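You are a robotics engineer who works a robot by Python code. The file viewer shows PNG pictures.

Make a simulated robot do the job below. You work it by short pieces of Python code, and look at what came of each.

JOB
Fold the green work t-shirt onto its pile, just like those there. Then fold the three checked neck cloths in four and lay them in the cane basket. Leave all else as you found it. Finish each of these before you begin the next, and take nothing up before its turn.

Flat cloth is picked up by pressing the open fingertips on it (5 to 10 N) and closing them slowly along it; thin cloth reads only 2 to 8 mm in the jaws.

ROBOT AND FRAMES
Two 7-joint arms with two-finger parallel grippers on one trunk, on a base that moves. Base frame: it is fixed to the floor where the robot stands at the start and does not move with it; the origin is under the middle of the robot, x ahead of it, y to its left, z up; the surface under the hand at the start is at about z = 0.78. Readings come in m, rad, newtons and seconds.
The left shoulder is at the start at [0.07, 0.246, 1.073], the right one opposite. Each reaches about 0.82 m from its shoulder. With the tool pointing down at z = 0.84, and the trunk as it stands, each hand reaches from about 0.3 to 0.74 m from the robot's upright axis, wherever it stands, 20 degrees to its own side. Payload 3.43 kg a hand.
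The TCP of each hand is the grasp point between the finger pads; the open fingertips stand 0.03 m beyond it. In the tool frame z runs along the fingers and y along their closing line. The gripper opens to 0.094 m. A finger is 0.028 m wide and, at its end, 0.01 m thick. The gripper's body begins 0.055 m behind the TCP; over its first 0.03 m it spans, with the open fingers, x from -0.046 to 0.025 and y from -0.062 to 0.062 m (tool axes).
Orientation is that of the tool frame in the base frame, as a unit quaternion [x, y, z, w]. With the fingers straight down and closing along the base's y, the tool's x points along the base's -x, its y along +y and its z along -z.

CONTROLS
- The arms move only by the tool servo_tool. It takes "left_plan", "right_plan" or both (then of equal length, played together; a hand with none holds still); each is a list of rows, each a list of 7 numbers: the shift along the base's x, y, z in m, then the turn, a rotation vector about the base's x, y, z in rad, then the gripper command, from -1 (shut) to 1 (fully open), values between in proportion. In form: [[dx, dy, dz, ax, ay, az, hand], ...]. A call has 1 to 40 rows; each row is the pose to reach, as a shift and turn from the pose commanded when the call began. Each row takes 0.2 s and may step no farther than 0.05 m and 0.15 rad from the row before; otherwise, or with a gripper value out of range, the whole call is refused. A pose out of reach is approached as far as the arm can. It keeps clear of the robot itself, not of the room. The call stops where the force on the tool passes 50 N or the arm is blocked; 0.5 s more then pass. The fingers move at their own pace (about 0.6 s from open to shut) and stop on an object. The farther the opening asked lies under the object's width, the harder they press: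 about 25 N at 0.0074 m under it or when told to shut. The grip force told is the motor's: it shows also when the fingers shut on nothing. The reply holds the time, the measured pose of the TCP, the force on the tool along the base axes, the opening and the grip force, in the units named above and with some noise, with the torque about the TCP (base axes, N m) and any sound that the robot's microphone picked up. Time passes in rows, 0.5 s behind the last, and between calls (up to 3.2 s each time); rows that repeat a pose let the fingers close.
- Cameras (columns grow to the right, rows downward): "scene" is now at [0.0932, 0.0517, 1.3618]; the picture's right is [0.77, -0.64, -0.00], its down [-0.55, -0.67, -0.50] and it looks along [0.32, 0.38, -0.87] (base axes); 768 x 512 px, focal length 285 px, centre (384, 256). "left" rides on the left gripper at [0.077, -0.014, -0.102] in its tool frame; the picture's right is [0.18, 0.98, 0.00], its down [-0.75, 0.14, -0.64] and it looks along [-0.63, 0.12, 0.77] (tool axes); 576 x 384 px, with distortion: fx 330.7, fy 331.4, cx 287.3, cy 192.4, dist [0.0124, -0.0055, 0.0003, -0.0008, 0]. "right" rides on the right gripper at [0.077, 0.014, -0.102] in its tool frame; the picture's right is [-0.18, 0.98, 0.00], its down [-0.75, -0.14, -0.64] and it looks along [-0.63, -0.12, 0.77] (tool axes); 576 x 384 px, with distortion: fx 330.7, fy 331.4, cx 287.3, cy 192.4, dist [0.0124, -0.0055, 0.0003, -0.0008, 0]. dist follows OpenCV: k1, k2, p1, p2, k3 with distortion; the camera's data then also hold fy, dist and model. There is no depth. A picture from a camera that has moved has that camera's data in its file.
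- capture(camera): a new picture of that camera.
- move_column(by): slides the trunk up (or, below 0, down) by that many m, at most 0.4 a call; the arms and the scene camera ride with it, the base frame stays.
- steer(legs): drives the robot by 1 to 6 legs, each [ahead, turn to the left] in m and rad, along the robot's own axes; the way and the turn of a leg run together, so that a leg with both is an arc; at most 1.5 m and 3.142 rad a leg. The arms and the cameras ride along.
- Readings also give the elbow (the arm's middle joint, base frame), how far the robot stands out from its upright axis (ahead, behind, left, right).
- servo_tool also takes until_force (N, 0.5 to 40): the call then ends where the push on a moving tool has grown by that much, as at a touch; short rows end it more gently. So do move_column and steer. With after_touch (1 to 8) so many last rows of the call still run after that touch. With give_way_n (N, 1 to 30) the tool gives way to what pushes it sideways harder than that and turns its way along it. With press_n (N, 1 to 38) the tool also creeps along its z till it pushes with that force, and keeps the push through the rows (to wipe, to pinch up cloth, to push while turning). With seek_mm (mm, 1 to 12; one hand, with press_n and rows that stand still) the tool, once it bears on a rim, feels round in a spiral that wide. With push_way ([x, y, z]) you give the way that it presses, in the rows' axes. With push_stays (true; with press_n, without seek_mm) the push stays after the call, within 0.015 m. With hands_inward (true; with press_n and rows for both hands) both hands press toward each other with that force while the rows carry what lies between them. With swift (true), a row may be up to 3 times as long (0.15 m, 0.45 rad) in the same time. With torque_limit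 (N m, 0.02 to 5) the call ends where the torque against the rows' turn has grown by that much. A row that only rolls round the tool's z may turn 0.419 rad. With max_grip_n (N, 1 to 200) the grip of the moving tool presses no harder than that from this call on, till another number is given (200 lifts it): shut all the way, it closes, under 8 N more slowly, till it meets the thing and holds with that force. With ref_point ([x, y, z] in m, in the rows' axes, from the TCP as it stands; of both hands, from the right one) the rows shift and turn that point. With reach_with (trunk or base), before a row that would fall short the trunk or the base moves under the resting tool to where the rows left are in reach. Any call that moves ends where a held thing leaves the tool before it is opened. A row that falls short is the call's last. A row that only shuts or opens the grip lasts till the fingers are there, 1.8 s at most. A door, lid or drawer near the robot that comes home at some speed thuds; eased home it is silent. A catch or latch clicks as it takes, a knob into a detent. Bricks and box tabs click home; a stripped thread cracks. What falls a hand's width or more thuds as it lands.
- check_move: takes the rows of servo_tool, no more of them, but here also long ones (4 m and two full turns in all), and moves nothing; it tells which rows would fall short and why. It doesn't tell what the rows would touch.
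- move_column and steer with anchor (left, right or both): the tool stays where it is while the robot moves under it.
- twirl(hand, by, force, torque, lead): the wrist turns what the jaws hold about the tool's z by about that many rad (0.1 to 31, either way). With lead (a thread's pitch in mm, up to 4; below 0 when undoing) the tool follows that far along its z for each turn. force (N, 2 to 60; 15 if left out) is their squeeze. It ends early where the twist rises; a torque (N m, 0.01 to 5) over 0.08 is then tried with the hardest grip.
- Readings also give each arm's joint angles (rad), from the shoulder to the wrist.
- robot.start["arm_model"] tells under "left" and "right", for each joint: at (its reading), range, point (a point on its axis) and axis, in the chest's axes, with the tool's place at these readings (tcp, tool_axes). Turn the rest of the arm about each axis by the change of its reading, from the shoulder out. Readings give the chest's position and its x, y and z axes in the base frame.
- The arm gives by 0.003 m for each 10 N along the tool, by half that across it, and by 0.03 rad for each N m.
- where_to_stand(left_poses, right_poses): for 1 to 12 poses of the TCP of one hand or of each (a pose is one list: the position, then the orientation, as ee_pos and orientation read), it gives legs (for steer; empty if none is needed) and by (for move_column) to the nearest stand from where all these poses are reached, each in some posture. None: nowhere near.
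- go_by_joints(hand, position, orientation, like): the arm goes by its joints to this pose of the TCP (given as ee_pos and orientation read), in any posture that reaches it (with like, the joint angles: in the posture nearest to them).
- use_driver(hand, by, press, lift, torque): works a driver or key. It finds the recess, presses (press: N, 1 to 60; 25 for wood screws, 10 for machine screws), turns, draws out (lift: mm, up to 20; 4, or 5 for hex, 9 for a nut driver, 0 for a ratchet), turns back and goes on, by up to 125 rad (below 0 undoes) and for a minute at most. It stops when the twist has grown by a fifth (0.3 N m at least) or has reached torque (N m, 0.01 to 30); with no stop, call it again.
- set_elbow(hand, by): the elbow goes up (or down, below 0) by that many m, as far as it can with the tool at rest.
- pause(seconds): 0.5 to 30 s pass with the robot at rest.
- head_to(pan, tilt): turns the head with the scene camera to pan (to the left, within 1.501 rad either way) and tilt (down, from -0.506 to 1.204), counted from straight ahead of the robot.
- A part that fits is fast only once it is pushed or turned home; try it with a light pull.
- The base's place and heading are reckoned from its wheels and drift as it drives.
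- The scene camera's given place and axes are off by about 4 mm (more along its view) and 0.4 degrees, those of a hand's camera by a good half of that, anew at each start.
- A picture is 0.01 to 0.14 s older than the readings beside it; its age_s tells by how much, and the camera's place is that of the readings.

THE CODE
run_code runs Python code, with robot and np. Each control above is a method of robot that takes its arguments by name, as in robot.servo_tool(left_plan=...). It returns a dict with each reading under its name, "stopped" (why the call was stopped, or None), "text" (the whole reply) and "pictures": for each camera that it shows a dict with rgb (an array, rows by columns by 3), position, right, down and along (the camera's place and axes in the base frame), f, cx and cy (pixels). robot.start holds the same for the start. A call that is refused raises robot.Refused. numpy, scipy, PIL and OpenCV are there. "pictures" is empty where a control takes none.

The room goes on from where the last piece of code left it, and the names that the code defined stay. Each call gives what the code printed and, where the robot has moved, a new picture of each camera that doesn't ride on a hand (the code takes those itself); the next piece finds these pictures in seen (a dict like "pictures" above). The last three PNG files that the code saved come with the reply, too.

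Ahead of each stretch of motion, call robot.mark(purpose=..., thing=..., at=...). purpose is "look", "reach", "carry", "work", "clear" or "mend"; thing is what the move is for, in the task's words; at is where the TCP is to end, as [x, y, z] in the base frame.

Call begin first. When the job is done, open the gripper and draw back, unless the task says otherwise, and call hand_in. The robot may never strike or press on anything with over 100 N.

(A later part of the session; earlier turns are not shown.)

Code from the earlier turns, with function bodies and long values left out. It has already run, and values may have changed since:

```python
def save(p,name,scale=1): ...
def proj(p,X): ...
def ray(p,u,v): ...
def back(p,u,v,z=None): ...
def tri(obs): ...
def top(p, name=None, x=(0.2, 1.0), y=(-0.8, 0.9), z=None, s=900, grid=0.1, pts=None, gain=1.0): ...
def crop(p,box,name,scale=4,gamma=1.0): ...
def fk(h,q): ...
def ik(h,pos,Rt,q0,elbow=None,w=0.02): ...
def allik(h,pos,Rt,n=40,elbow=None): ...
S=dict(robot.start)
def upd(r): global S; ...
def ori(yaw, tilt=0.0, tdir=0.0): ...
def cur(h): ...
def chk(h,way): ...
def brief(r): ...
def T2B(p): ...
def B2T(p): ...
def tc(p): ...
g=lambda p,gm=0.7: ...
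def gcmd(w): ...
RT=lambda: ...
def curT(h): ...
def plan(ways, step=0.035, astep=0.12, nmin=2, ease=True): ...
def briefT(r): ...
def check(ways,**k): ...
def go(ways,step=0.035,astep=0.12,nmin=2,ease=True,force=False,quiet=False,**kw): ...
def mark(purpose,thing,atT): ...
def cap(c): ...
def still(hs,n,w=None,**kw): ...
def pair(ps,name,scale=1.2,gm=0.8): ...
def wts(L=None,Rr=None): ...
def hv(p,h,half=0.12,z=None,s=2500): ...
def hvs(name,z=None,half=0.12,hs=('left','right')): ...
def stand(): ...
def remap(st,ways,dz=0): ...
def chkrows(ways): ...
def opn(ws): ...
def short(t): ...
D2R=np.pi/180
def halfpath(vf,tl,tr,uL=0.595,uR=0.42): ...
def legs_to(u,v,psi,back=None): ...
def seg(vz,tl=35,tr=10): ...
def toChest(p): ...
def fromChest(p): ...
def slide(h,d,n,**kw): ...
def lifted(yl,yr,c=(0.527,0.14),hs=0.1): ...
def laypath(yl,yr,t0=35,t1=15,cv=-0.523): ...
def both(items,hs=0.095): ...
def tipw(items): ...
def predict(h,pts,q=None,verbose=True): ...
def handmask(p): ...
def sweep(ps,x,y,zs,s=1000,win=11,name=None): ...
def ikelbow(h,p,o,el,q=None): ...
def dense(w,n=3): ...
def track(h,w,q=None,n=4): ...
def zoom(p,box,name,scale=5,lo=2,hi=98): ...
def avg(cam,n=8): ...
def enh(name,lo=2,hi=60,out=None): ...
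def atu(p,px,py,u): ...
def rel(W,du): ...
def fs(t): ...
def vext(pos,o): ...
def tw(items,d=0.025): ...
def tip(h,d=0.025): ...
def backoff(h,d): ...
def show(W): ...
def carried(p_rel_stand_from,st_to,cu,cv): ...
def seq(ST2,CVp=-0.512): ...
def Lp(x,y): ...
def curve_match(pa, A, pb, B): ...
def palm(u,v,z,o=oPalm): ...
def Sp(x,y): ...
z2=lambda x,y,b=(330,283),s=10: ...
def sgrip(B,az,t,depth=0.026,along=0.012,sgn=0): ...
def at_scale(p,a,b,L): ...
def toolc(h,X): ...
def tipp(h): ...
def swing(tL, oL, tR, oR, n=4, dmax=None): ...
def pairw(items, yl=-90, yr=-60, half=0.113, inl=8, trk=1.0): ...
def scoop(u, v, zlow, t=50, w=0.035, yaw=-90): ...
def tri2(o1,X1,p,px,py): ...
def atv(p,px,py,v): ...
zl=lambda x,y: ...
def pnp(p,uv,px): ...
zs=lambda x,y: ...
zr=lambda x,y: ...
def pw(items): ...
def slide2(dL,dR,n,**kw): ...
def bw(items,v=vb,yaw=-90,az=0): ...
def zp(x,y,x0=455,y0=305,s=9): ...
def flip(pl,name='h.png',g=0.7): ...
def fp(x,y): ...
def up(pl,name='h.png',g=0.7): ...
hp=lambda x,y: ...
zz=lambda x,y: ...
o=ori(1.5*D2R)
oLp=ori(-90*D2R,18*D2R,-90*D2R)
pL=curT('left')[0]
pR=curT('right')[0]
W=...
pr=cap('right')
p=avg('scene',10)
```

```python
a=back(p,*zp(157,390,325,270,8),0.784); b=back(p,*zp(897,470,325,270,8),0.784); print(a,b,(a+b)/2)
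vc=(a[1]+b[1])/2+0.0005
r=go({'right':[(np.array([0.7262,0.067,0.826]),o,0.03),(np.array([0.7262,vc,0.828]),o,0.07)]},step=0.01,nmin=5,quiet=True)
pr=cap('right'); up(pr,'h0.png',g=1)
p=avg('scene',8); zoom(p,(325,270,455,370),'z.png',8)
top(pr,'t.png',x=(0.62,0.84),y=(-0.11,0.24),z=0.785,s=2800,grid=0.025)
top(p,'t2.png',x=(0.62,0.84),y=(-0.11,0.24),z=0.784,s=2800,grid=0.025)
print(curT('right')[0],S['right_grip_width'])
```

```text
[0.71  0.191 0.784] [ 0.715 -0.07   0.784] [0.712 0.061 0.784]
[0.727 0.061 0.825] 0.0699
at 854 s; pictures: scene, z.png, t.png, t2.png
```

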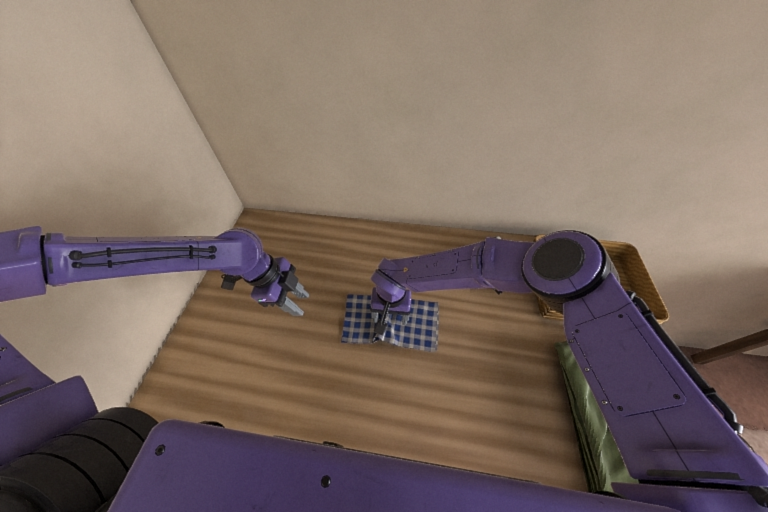

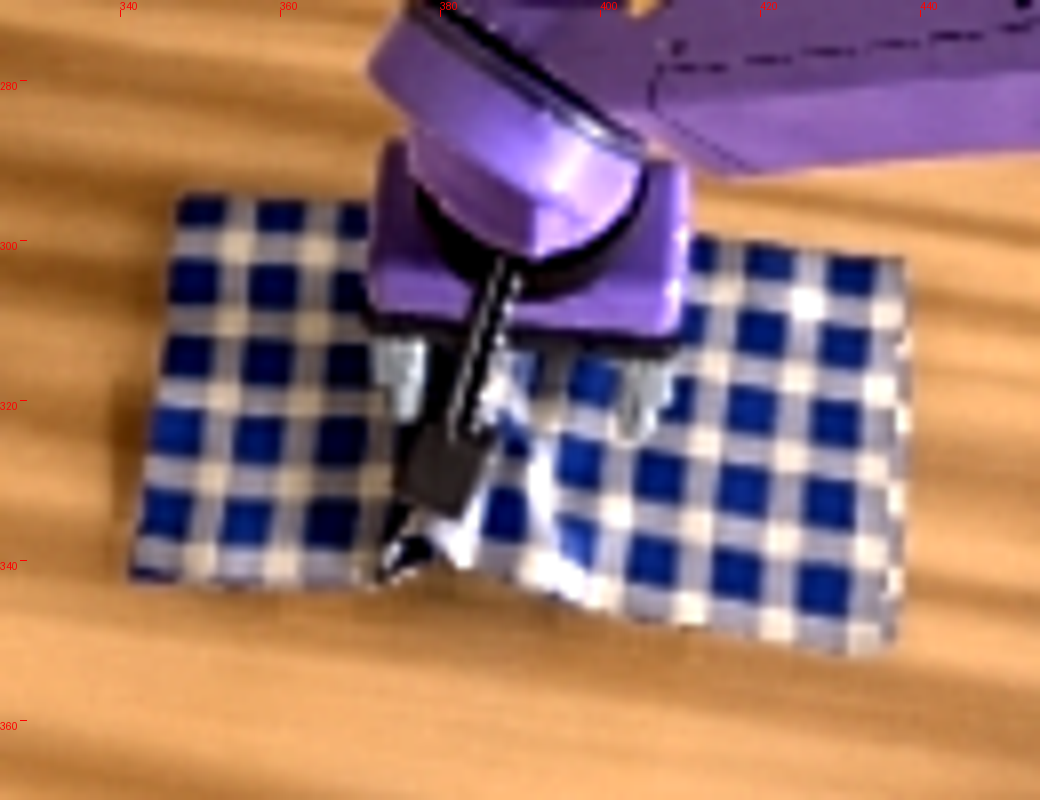

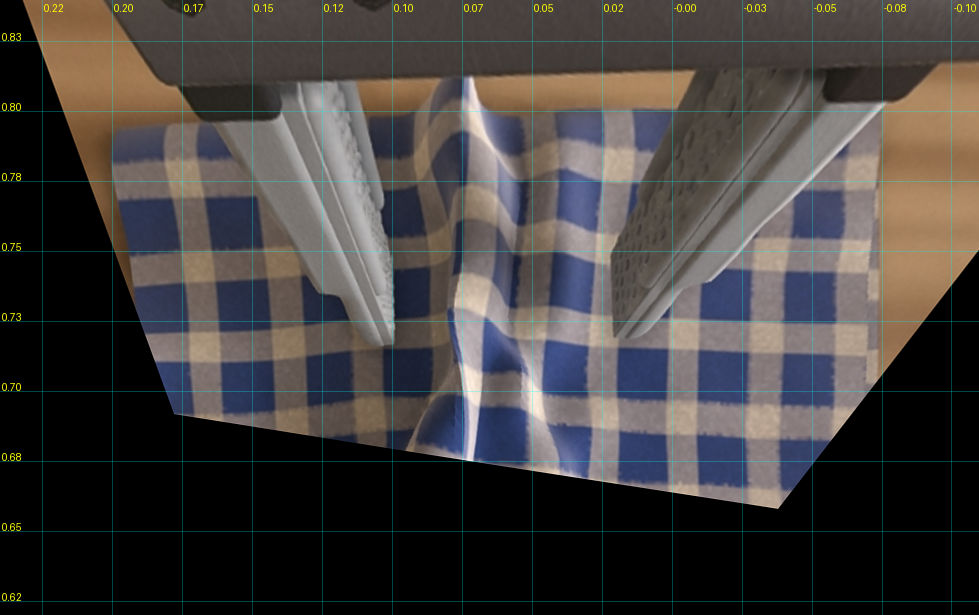

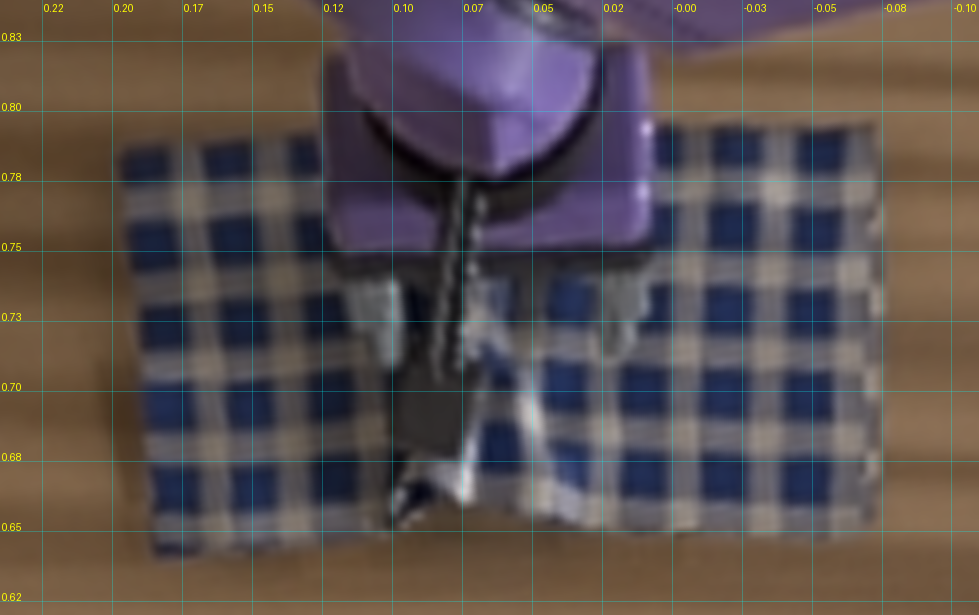

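```python
r=go({'right':[(np.array([0.7262,0.0605,0.816]),o,0.07)]},step=0.008,quiet=True)
r=still(['right'],4,press_n=8)
r=still(['right'],9,w=0.0,press_n=8,max_grip_n=14)
pr=cap('right'); up(pr,'h0.png',g=1)
pp,oo=curT('right')
r=go({'right':[(np.array([pp[0],pp[1],0.865]),o,None)]},step=0.01)
pr=cap('right'); up(pr,'h.png',g=1)
p=avg('scene',8); zoom(p,(325,270,455,370),'z.png',8)
```

```text
t 855.9 stopped None
  left [0.6796, 0.283, 0.9479] yaw -90 z [0.0, -0.31, -0.95] F [0.1, -0.8, -0.6] w 0.0352 gf 0.0 q [2.25, 1.16, 0.4, 2.12, -1.09, -0.9, -0.68] el [0.47, 0.53, 1.31]
  right [0.7258, 0.0606, 0.8121] yaw 1 z [-0.0, 0.0, -1.0] F [-0.2, -1.3, 9.5] w 0.0696 gf 0.1 q [1.53, -0.12, 0.8, 1.26, 1.55, 0.97, -2.14] el [0.63, -0.17, 1.22]
  base [0.277, 0.027] -0.021 chestz 1.2551 out [0.51, 0.27, 0.59, 0.31]
  > right joints allow a turn about the tool's z of: [5.061, -0.873]
t 861.5 stopped None
  left [0.6799, 0.283, 0.9478] yaw -90 z [0.0, -0.31, -0.95] F [0.0, -1.0, -0.3] w 0.0352 gf 0.2 q [2.25, 1.16, 0.4, 2.12, -1.09, -0.9, -0.68] el [0.47, 0.53, 1.31]
  right [0.7263, 0.0606, 0.8121] yaw 1 z [0.0, 0.0, -1.0] F [-0.7, -1.1, 7.6] w 0.007 gf 12.4 q [1.53, -0.11, 0.8, 1.26, 1.55, 0.97, -2.14] el [0.63, -0.17, 1.22]
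  base [0.277, 0.027] -0.021 chestz 1.2549 out [0.51, 0.27, 0.59, 0.31]
  > right joints allow a turn about the tool's z of: [5.061, -0.873]
t 863.5 stopped None
  left [0.6805, 0.2832, 0.9474] yaw -90 z [0.0, -0.31, -0.95] F [-0.4, -1.2, 0.3] w 0.0352 gf 0.0 q [2.25, 1.16, 0.4, 2.12, -1.09, -0.9, -0.68] el [0.47, 0.53, 1.31]
  right [0.7256, 0.0607, 0.8615] yaw 2 z [0.0, 0.0, -1.0] F [0.7, 0.3, -0.7] w 0.0067 gf 21.8 q [1.66, -0.06, 0.84, 1.4, 1.56, 1.02, -2.13] el [0.63, -0.19, 1.25]
  base [0.277, 0.027] -0.021 chestz 1.2549 out [0.51, 0.27, 0.59, 0.31]
  > right joints allow a turn about the tool's z of: [5.061, -0.873]
at 863 s; pictures: scene, h0.png, h.png, z.png
```

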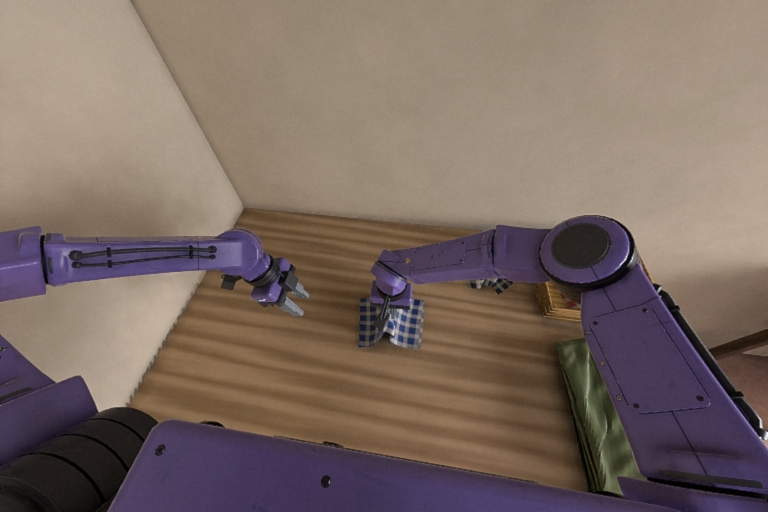

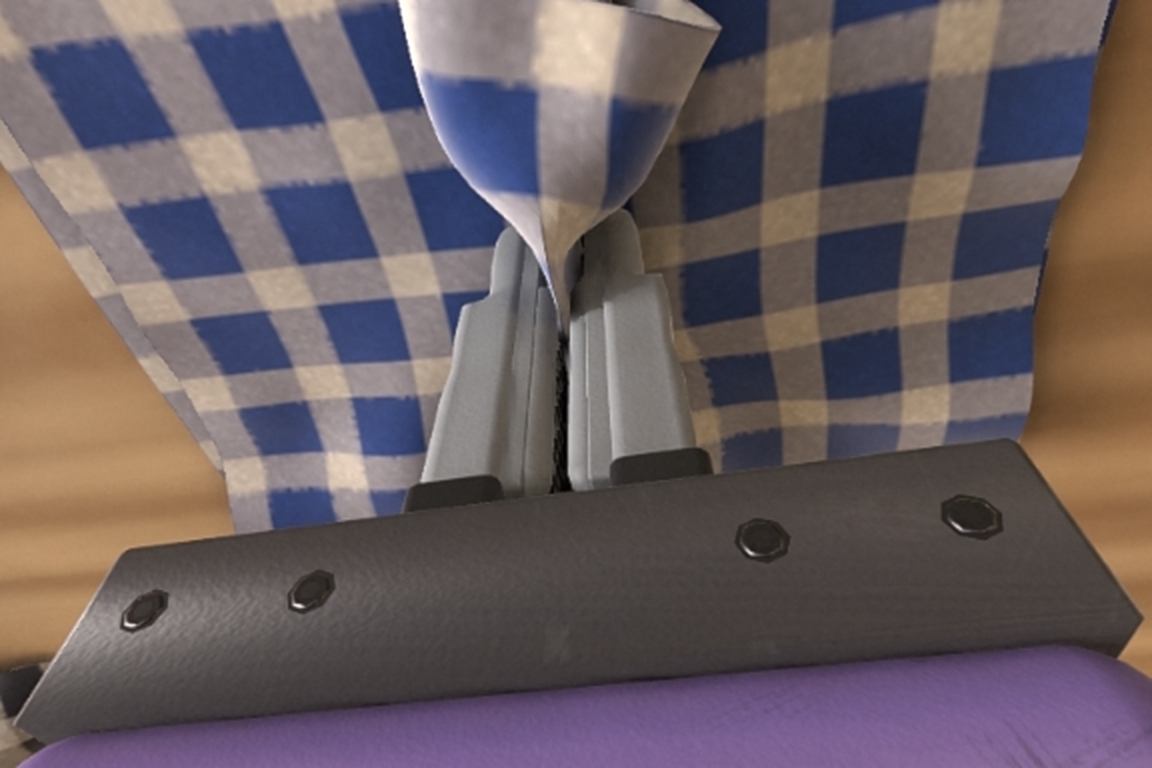

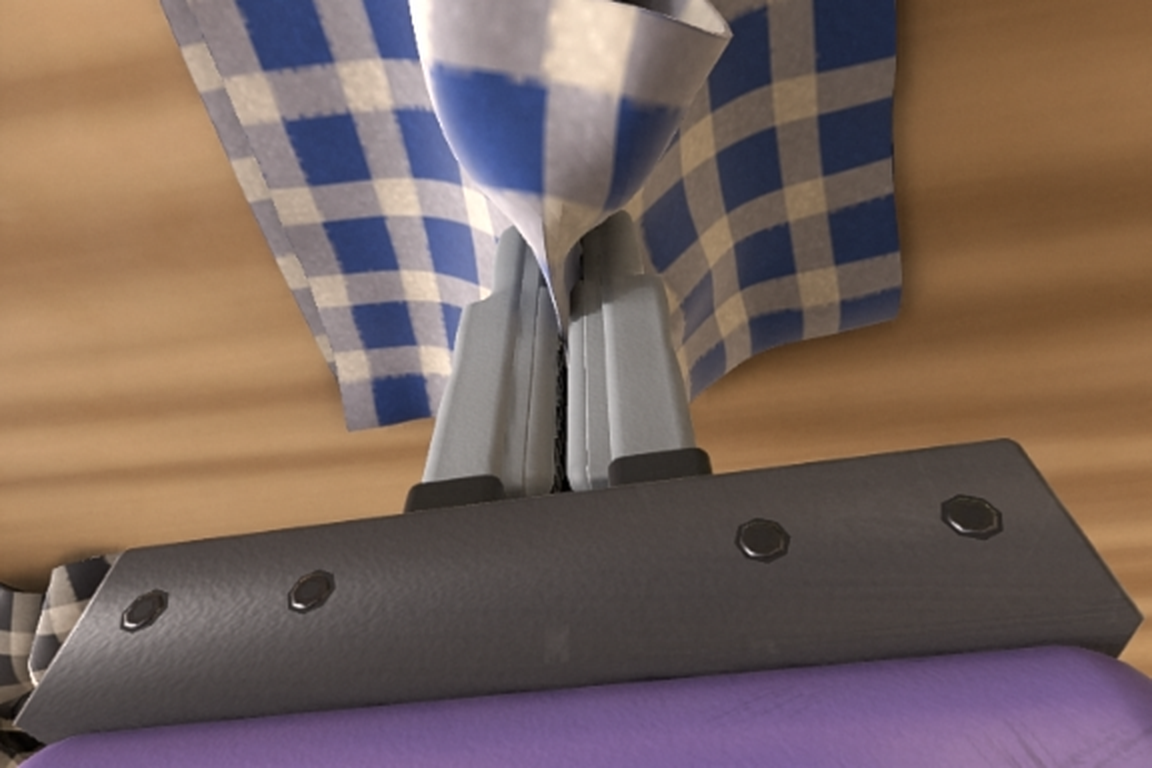

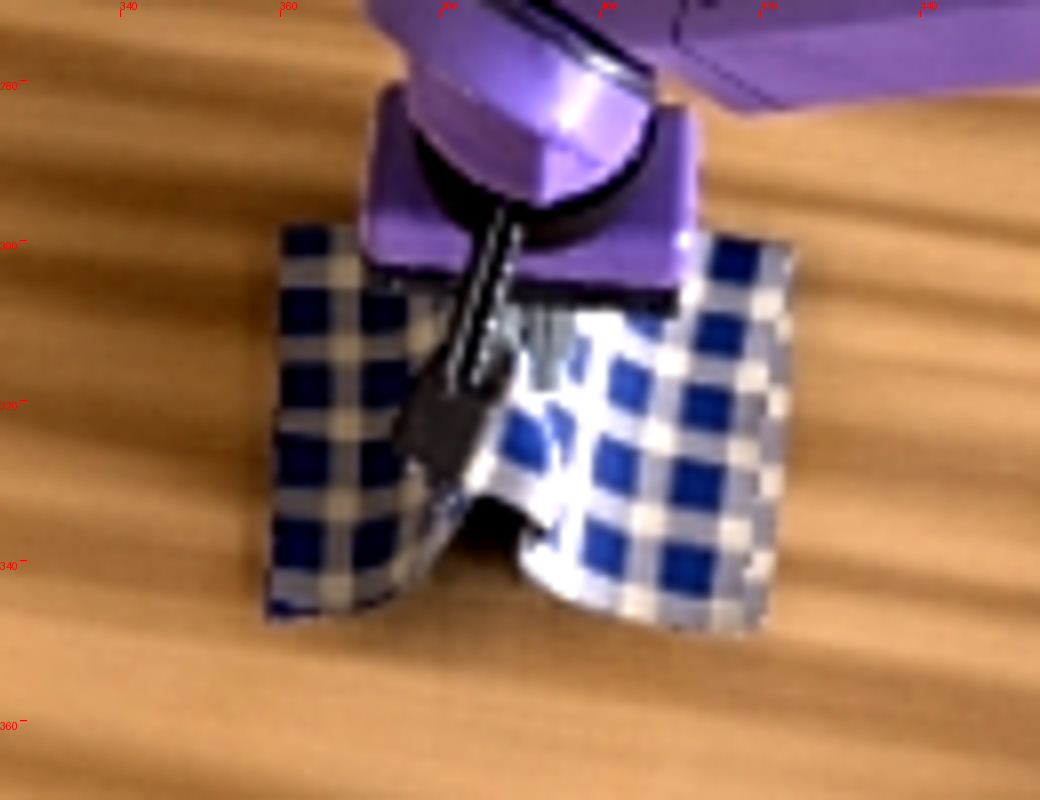

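```python
r=go({'right':[(np.array([0.726,0.0606,1.0]),o,None)]},step=0.016,quiet=True)
p=avg('scene',4); c=proj(p,np.array([0.726,0.06,0.9])); crop(p,(int(c[0])-60,int(c[1])-55,int(c[0])+60,int(c[1])+55),'s.png',8)
vb=-0.505
carry=tw([(np.array([0.80,-0.10,1.01]),ori(-30*D2R,8*D2R,0),None),(np.array([0.91,-0.34,1.01]),ori(-70*D2R,22*D2R,0),None),(np.array([0.96,-0.465,0.985]),ori(-87*D2R,30*D2R,0),None),(np.array([0.972,vb,0.925]),ori(-90*D2R,33*D2R,0),None)],0.03)
c=check({'right':carry}); print(c)
mark('carry','blue neck cloth',(0.865,-0.52,0.845))
r=go({'right':carry},step=0.03)
p=avg('scene',6); pr=cap('right')
crop(p,(525,205,665,325),'b.png',8,0.8)
up(pr,g=1)
```

```text
21 rows: every row is in reach
t 872.0 stopped None
  left [0.6805, 0.283, 0.9474] yaw -90 z [0.0, -0.31, -0.95] F [-1.2, -0.8, -0.2] w 0.0352 gf 0.1 q [2.22, 1.18, 0.43, 2.12, -1.1, -0.91, -0.67] el [0.47, 0.53, 1.3]
  right [0.9548, -0.5057, 0.9496] yaw -90 z [0.54, -0.0, -0.84] F [1.1, 0.8, -2.1] w 0.0067 gf 22.0 q [1.52, 0.83, 1.02, 0.75, 1.99, 0.7, -2.04] el [0.55, -0.42, 1.23]
  base [0.277, 0.027] -0.021 chestz 1.2566 out [0.72, 0.27, 0.59, 0.58]
  > right joints allow a turn about the tool's z of: [5.236, -0.873]
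at 872 s; pictures: scene, s.png, b.png, h.png
```

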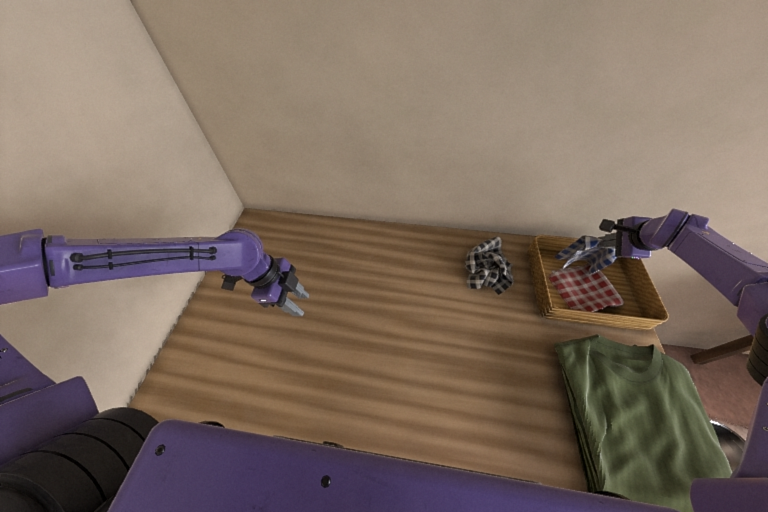

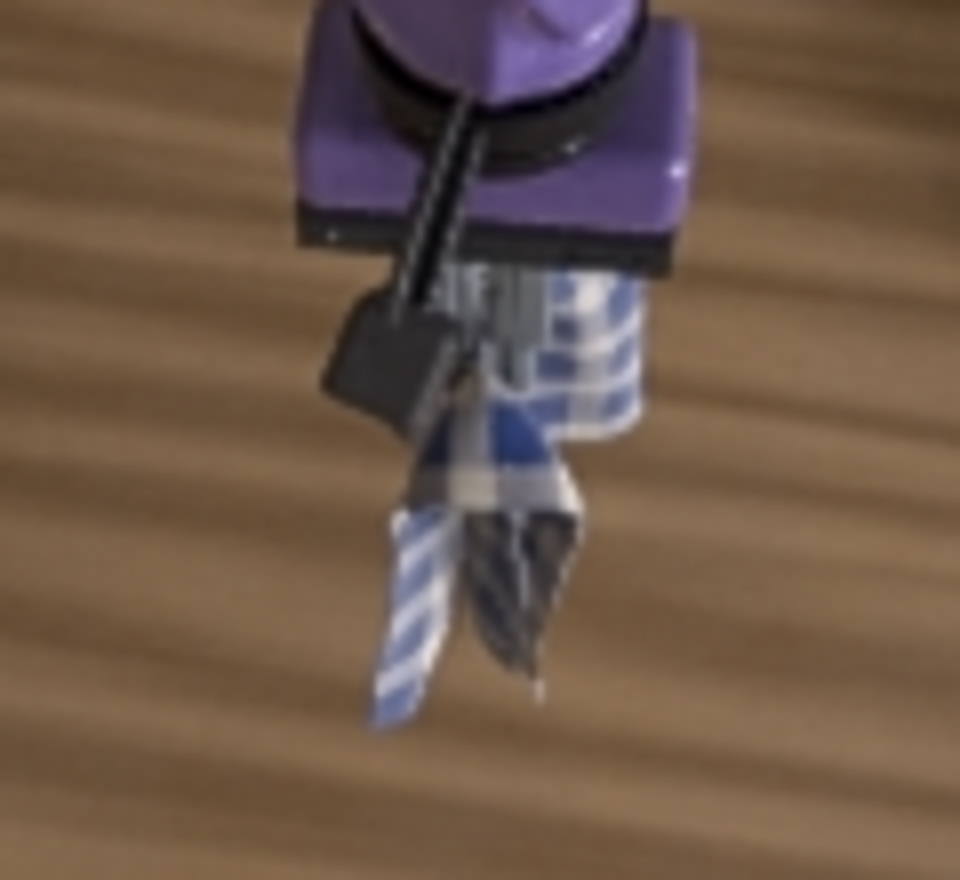

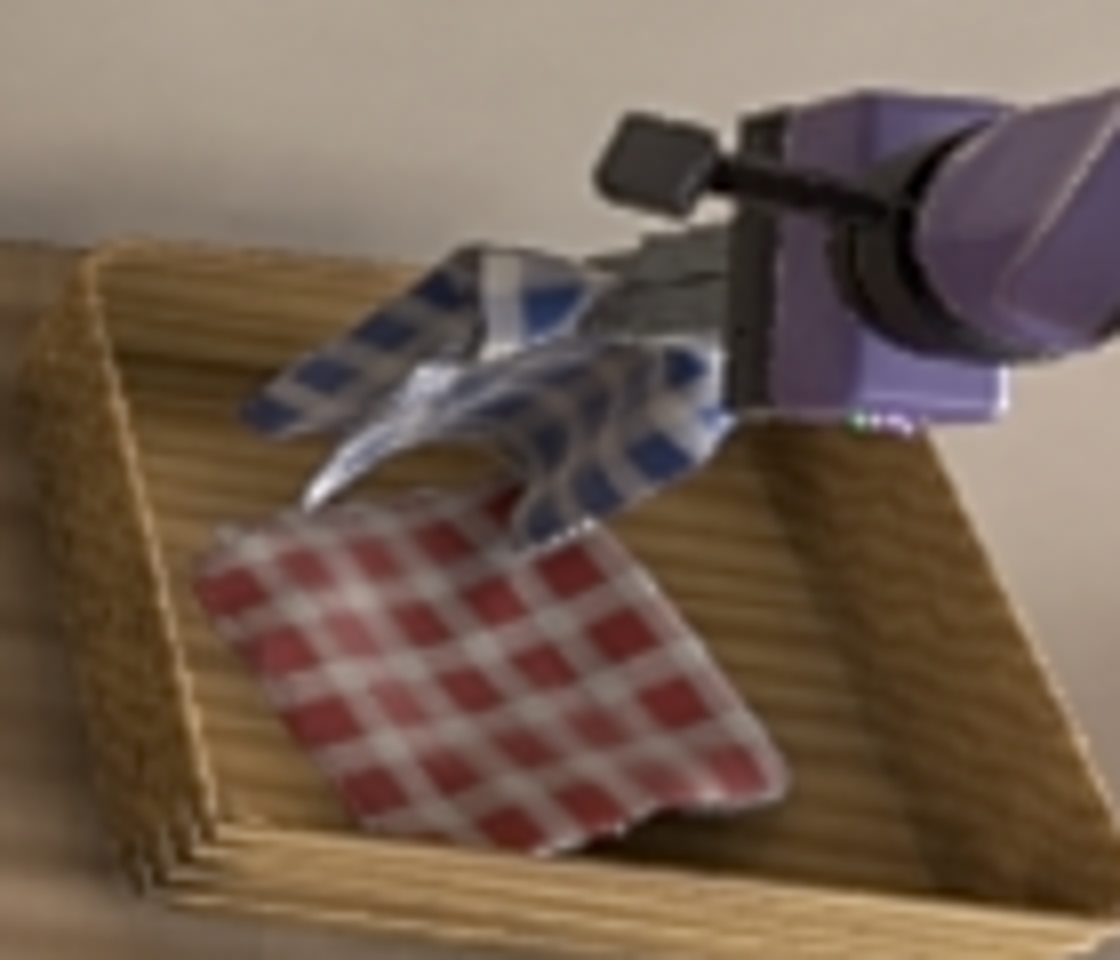

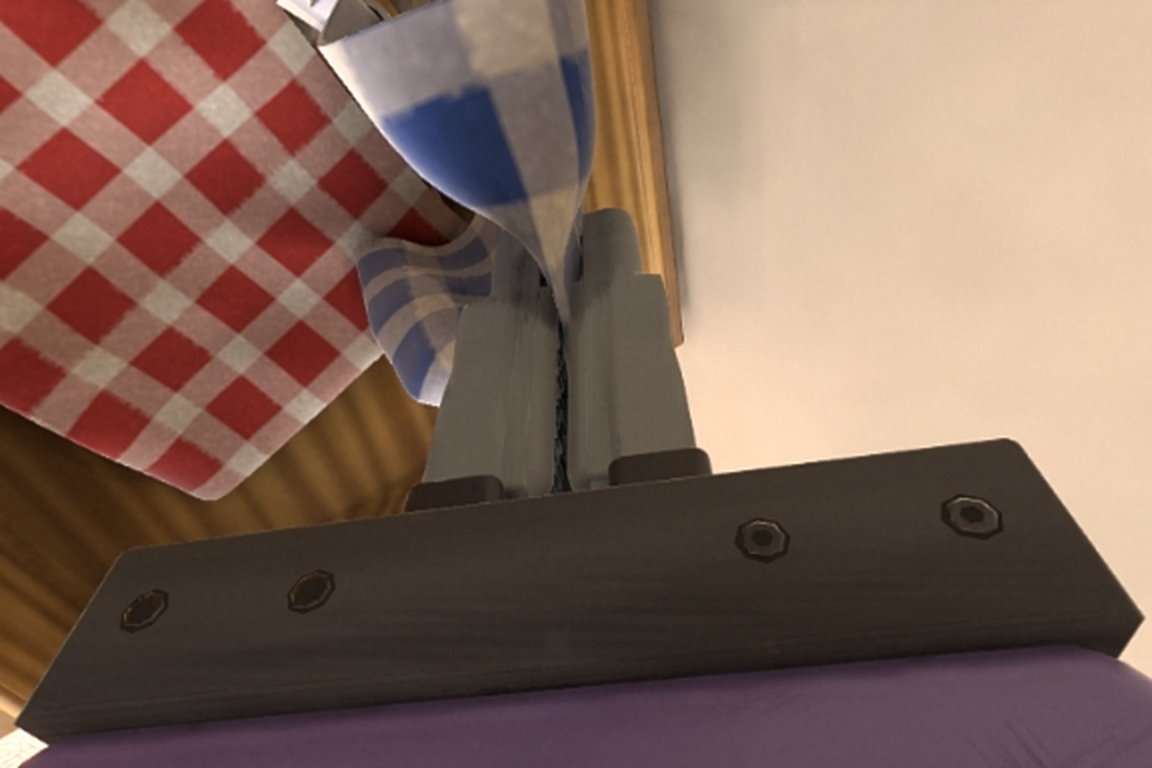

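```python
lay1=bw([(0.974,0.90,35),(0.958,0.875,35),(0.93,0.858,33),(0.888,0.848,28)],v=vb)
print(check({'right':lay1},step=0.011))
r=go({'right':lay1},step=0.011)
p=avg('scene',10); pr=cap('right')
zoom(p,(538,250,638,320),'z.png',10)
up(pr,g=1)
```

```text
14 rows: every row is in reach
t 875.3 stopped None
  left [0.6805, 0.2829, 0.9475] yaw -90 z [0.0, -0.31, -0.95] F [-1.1, -0.7, -0.3] w 0.0352 gf 0.0 q [2.23, 1.18, 0.43, 2.12, -1.1, -0.92, -0.67] el [0.47, 0.53, 1.3]
  right [0.8743, -0.5051, 0.8754] yaw -90 z [0.47, -0.0, -0.88] F [1.0, 1.1, -1.7] w 0.0067 gf 21.7 q [1.55, 1.0, 0.85, 1.07, 1.92, 0.52, -1.84] el [0.51, -0.46, 1.23]
  base [0.277, 0.027] -0.021 chestz 1.2557 out [0.64, 0.27, 0.59, 0.58]
  > right joints allow a turn about the tool's z of: [5.236, -1.222]
at 875 s; pictures: scene, z.png, h.png
```

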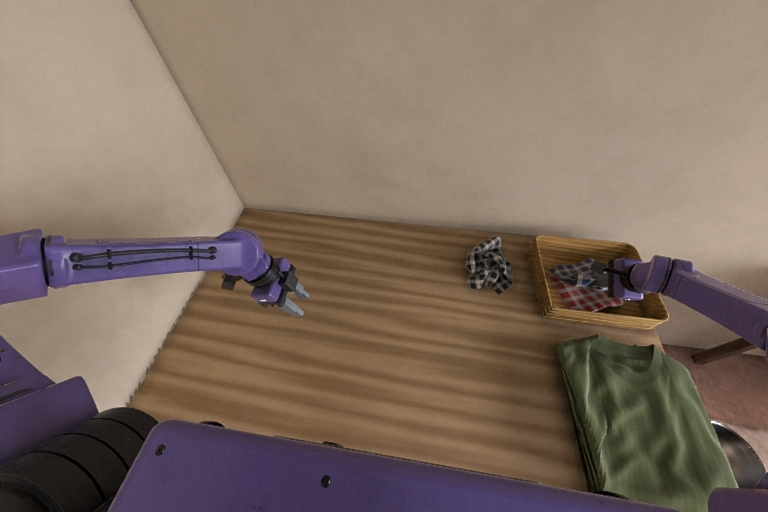

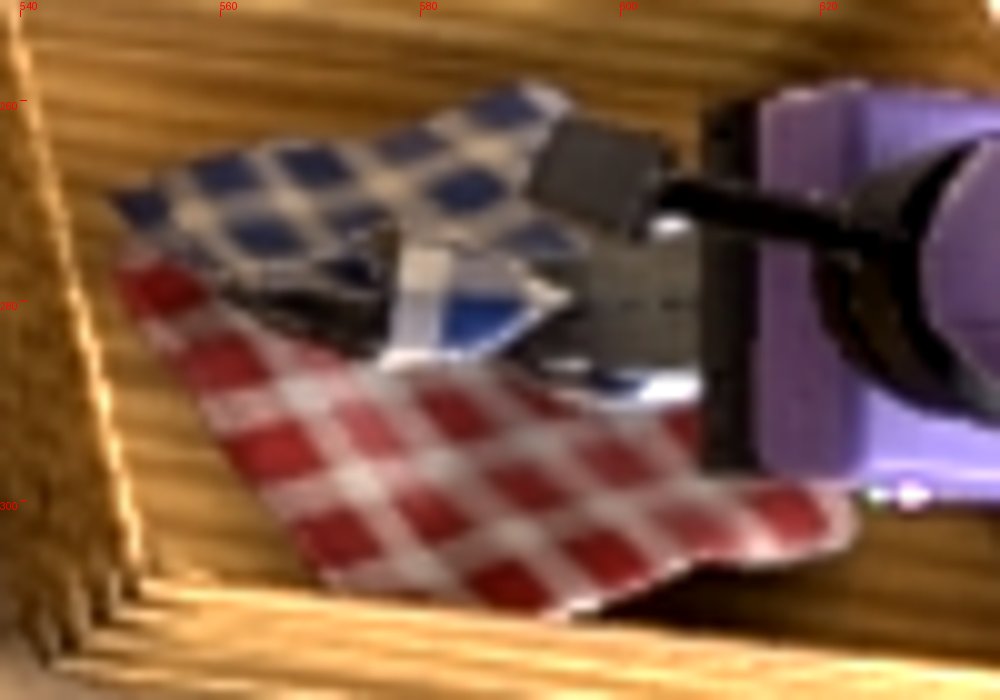

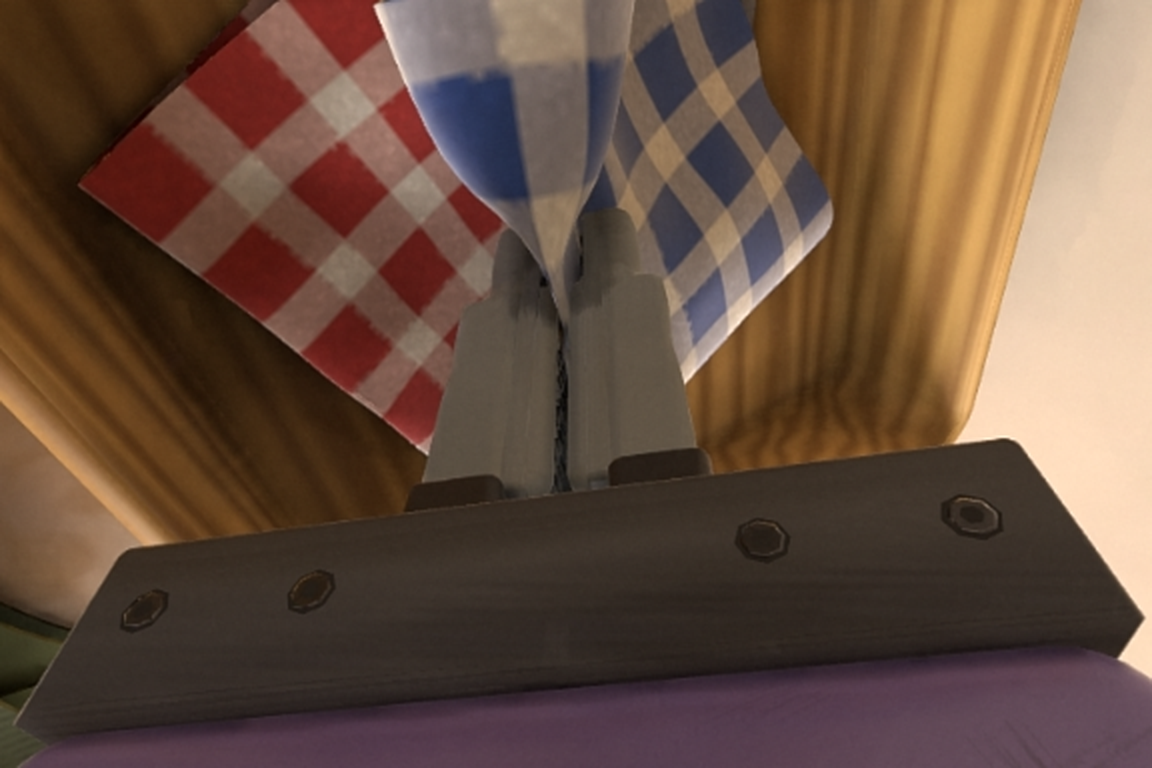

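```python
lay3=tw([(np.array([0.879,-0.514,0.831]),ori(-90*D2R,25*D2R,0),None),(np.array([0.875,-0.525,0.814]),ori(-90*D2R,23*D2R,0),None)],0.03)
r=go({'right':lay3},step=0.008)
p=avg('scene',10); pr=cap('right')
zoom(p,(538,250,638,320),'z.png',10)
up(pr,g=1)
```

```text
t 877.4 stopped None
  left [0.6805, 0.283, 0.9474] yaw -90 z [0.0, -0.31, -0.95] F [-1.1, -0.8, -0.2] w 0.0352 gf 0.1 q [2.23, 1.18, 0.43, 2.12, -1.1, -0.92, -0.67] el [0.47, 0.53, 1.3]
  right [0.863, -0.524, 0.8414] yaw -90 z [0.4, 0.01, -0.92] F [0.4, 1.0, -0.7] w 0.0067 gf 22.3 q [1.39, 0.94, 0.95, 0.87, 2.04, 0.62, -2.06] el [0.52, -0.44, 1.2]
  base [0.277, 0.027] -0.021 chestz 1.2557 out [0.62, 0.27, 0.59, 0.6]
  > right joints allow a turn about the tool's z of: [5.411, -0.873]
at 877 s; pictures: scene, z.png, h.png
```

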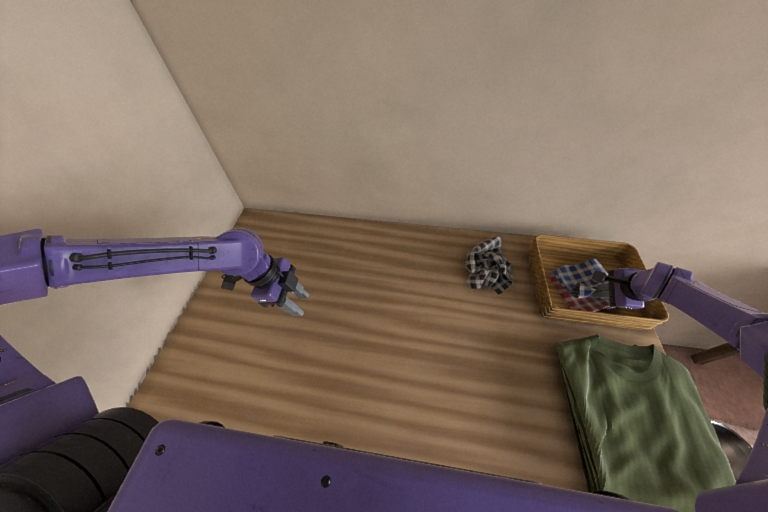

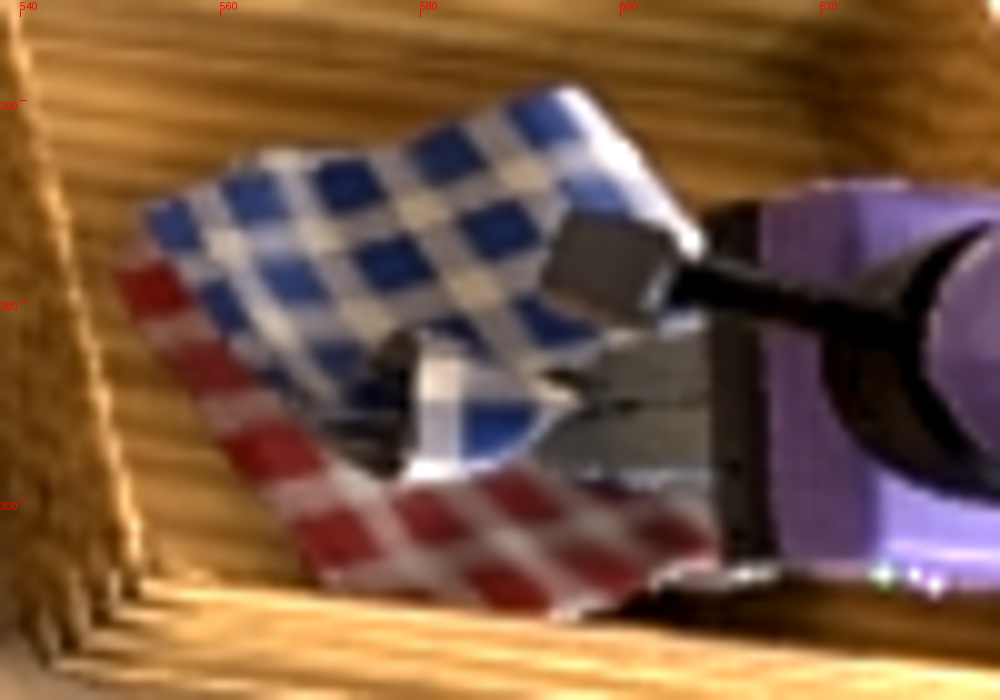

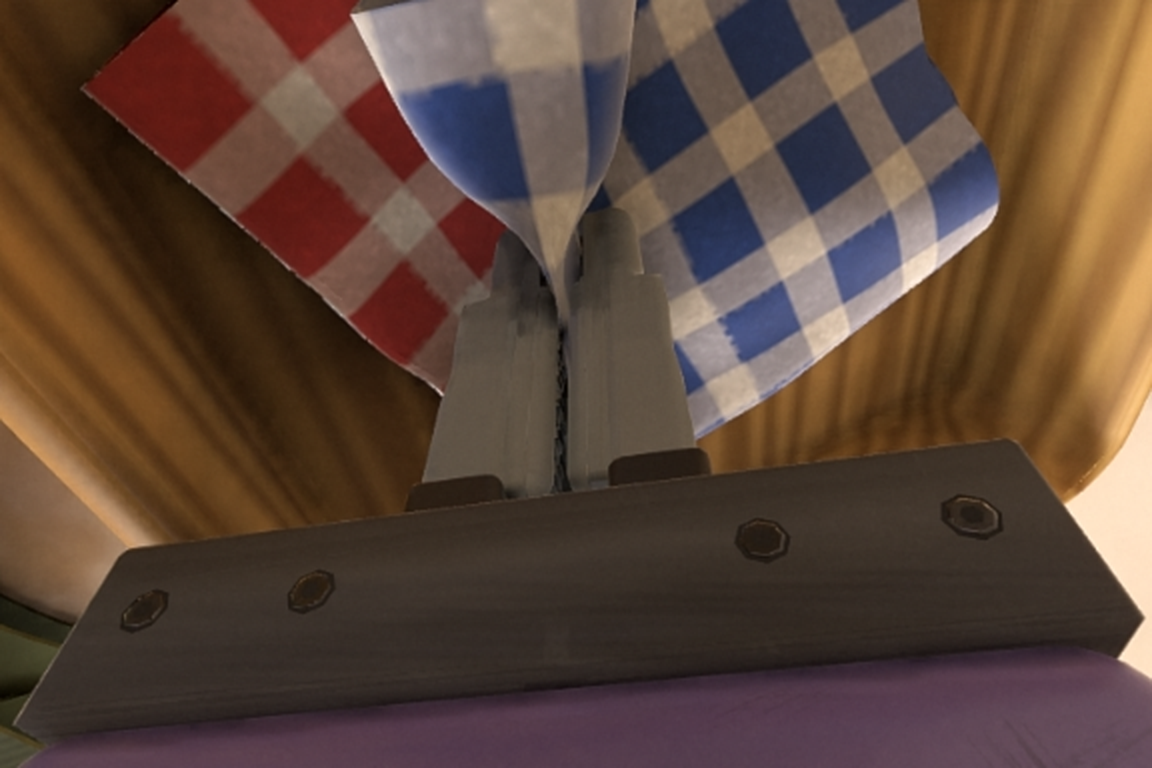

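```python
mark('clear','blue neck cloth',(0.83,-0.53,0.94))
opn({'right':0.022})
r=go({'right':tw([(np.array([0.861,-0.529,0.833]),ori(-90*D2R,23*D2R,0),None),(np.array([0.845,-0.533,0.862]),ori(-90*D2R,22*D2R,0),None),(np.array([0.838,-0.53,0.915]),ori(-90*D2R,18*D2R,0),0.04)],0.03)},step=0.012)
p=avg('scene',12); pr=cap('right')
zoom(p,(538,250,638,320),'z.png',10)
up(pr,g=1)
```

```text
t 880.7 stopped None
  left [0.6805, 0.283, 0.9474] yaw -90 z [0.0, -0.31, -0.95] F [-0.9, -0.8, -0.4] w 0.0352 gf 0.0 q [2.23, 1.18, 0.43, 2.12, -1.1, -0.92, -0.67] el [0.47, 0.53, 1.3]
  right [0.8291, -0.5299, 0.9428] yaw -90 z [0.31, -0.01, -0.95] F [0.2, 0.1, -1.3] w 0.0389 gf 0.2 q [1.85, 1.15, 0.74, 1.23, 1.69, 0.9, -1.89] el [0.47, -0.48, 1.27]
  base [0.277, 0.027] -0.021 chestz 1.2557 out [0.6, 0.27, 0.59, 0.6]
  > right joints allow a turn about the tool's z of: [4.887, -1.047]
at 881 s; pictures: scene, z.png, h.png
```

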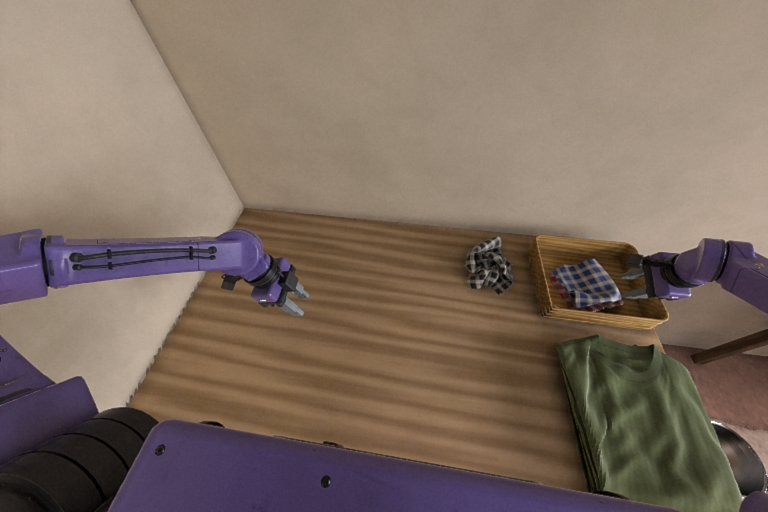

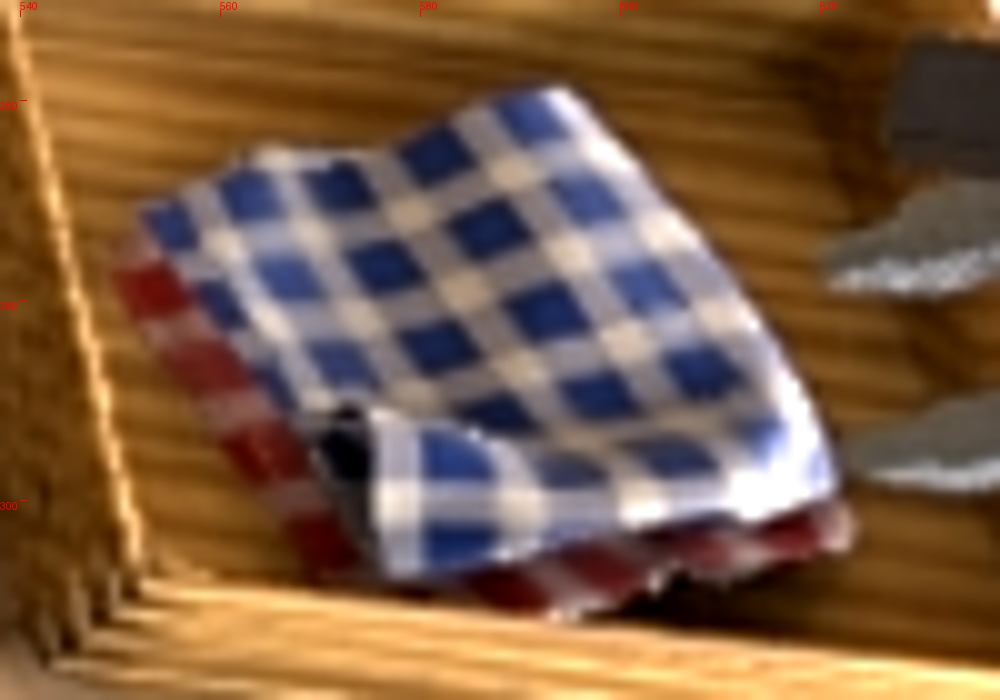

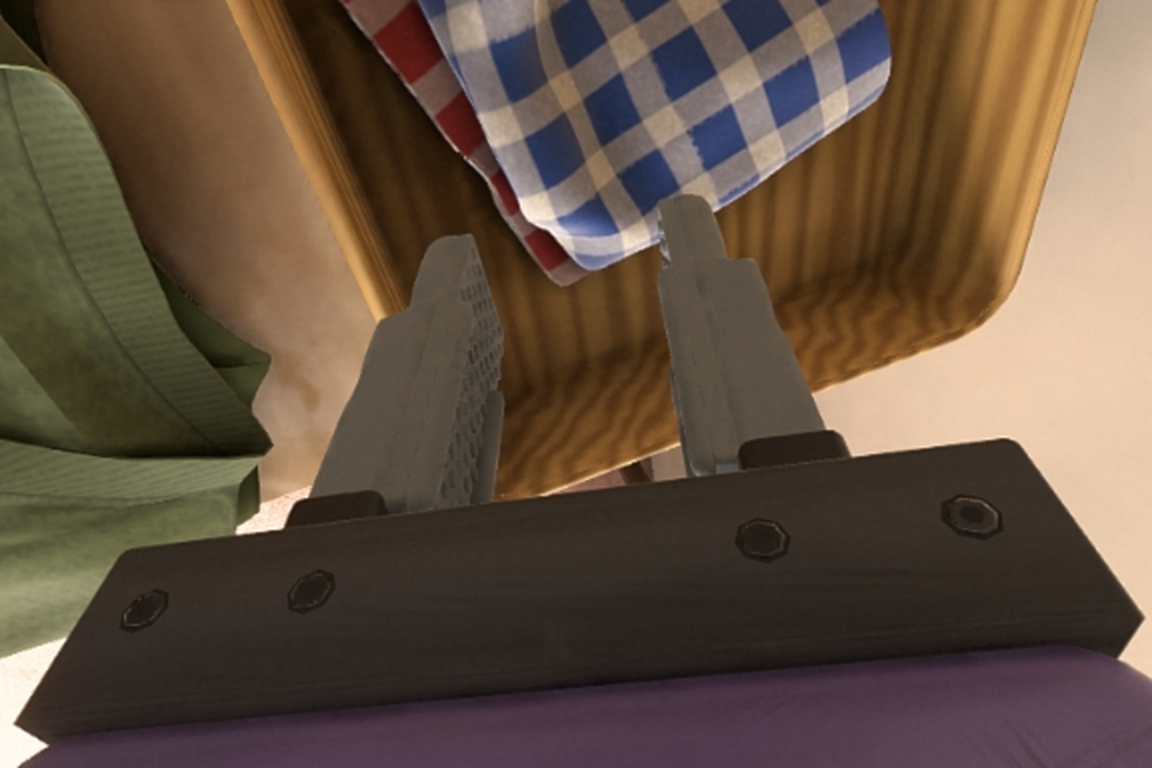

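```python
zz=lambda x,y:zp(x,y,538,250,10)
for q in [(375,415),(375,490),(385,575),(450,445),(300,420)]:
    print(q,[np.round(back(p,*zz(*q),z),3) for z in (0.80,0.815,0.83)])
mark('work','blue neck cloth',(0.85,-0.46,0.835))
oP=ori(-70*D2R,8*D2R,20*D2R)
r=go({'right':tw([(np.array([0.868,-0.445,0.885]),oP,0.012)],0.03)},step=0.03)
pr2=cap('right'); up(pr2,g=1)
top(pr2,'t.png',x=(0.78,1.04),y=(-0.64,-0.36),z=0.805,s=3200,grid=0.025)
```

```text
(375, 415) [array([ 0.878, -0.472,  0.8  ]), array([ 0.868, -0.462,  0.815]), array([ 0.859, -0.452,  0.83 ])]
(375, 490) [array([ 0.852, -0.466,  0.8  ]), array([ 0.843, -0.456,  0.815]), array([ 0.834, -0.445,  0.83 ])]
(385, 575) [array([ 0.824, -0.462,  0.8  ]), array([ 0.816, -0.452,  0.815]), array([ 0.807, -0.442,  0.83 ])]
(450, 445) [array([ 0.87 , -0.491,  0.8  ]), array([ 0.861, -0.481,  0.815]), array([ 0.851, -0.47 ,  0.83 ])]
(300, 420) [array([ 0.873, -0.45 ,  0.8  ]), array([ 0.864, -0.44 ,  0.815]), array([ 0.854, -0.43 ,  0.83 ])]
t 882.5 stopped None
  left [0.6805, 0.283, 0.9475] yaw -90 z [0.0, -0.31, -0.95] F [-1.1, -0.8, -0.2] w 0.0352 gf 0.1 q [2.23, 1.18, 0.43, 2.12, -1.1, -0.92, -0.67] el [0.47, 0.53, 1.3]
  right [0.8636, -0.4462, 0.9147] yaw -70 z [0.13, 0.05, -0.99] F [-0.4, -0.1, -0.2] w 0.0115 gf 0.1 q [1.69, 0.86, 0.8, 1.05, 1.79, 1.07, -2.23] el [0.54, -0.43, 1.25]
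  base [0.277, 0.027] -0.021 chestz 1.2557 out [0.64, 0.27, 0.59, 0.54]
  > right joints allow a turn about the tool's z of: [5.411, -0.698]
at 882 s; pictures: scene, h.png, t.png
```

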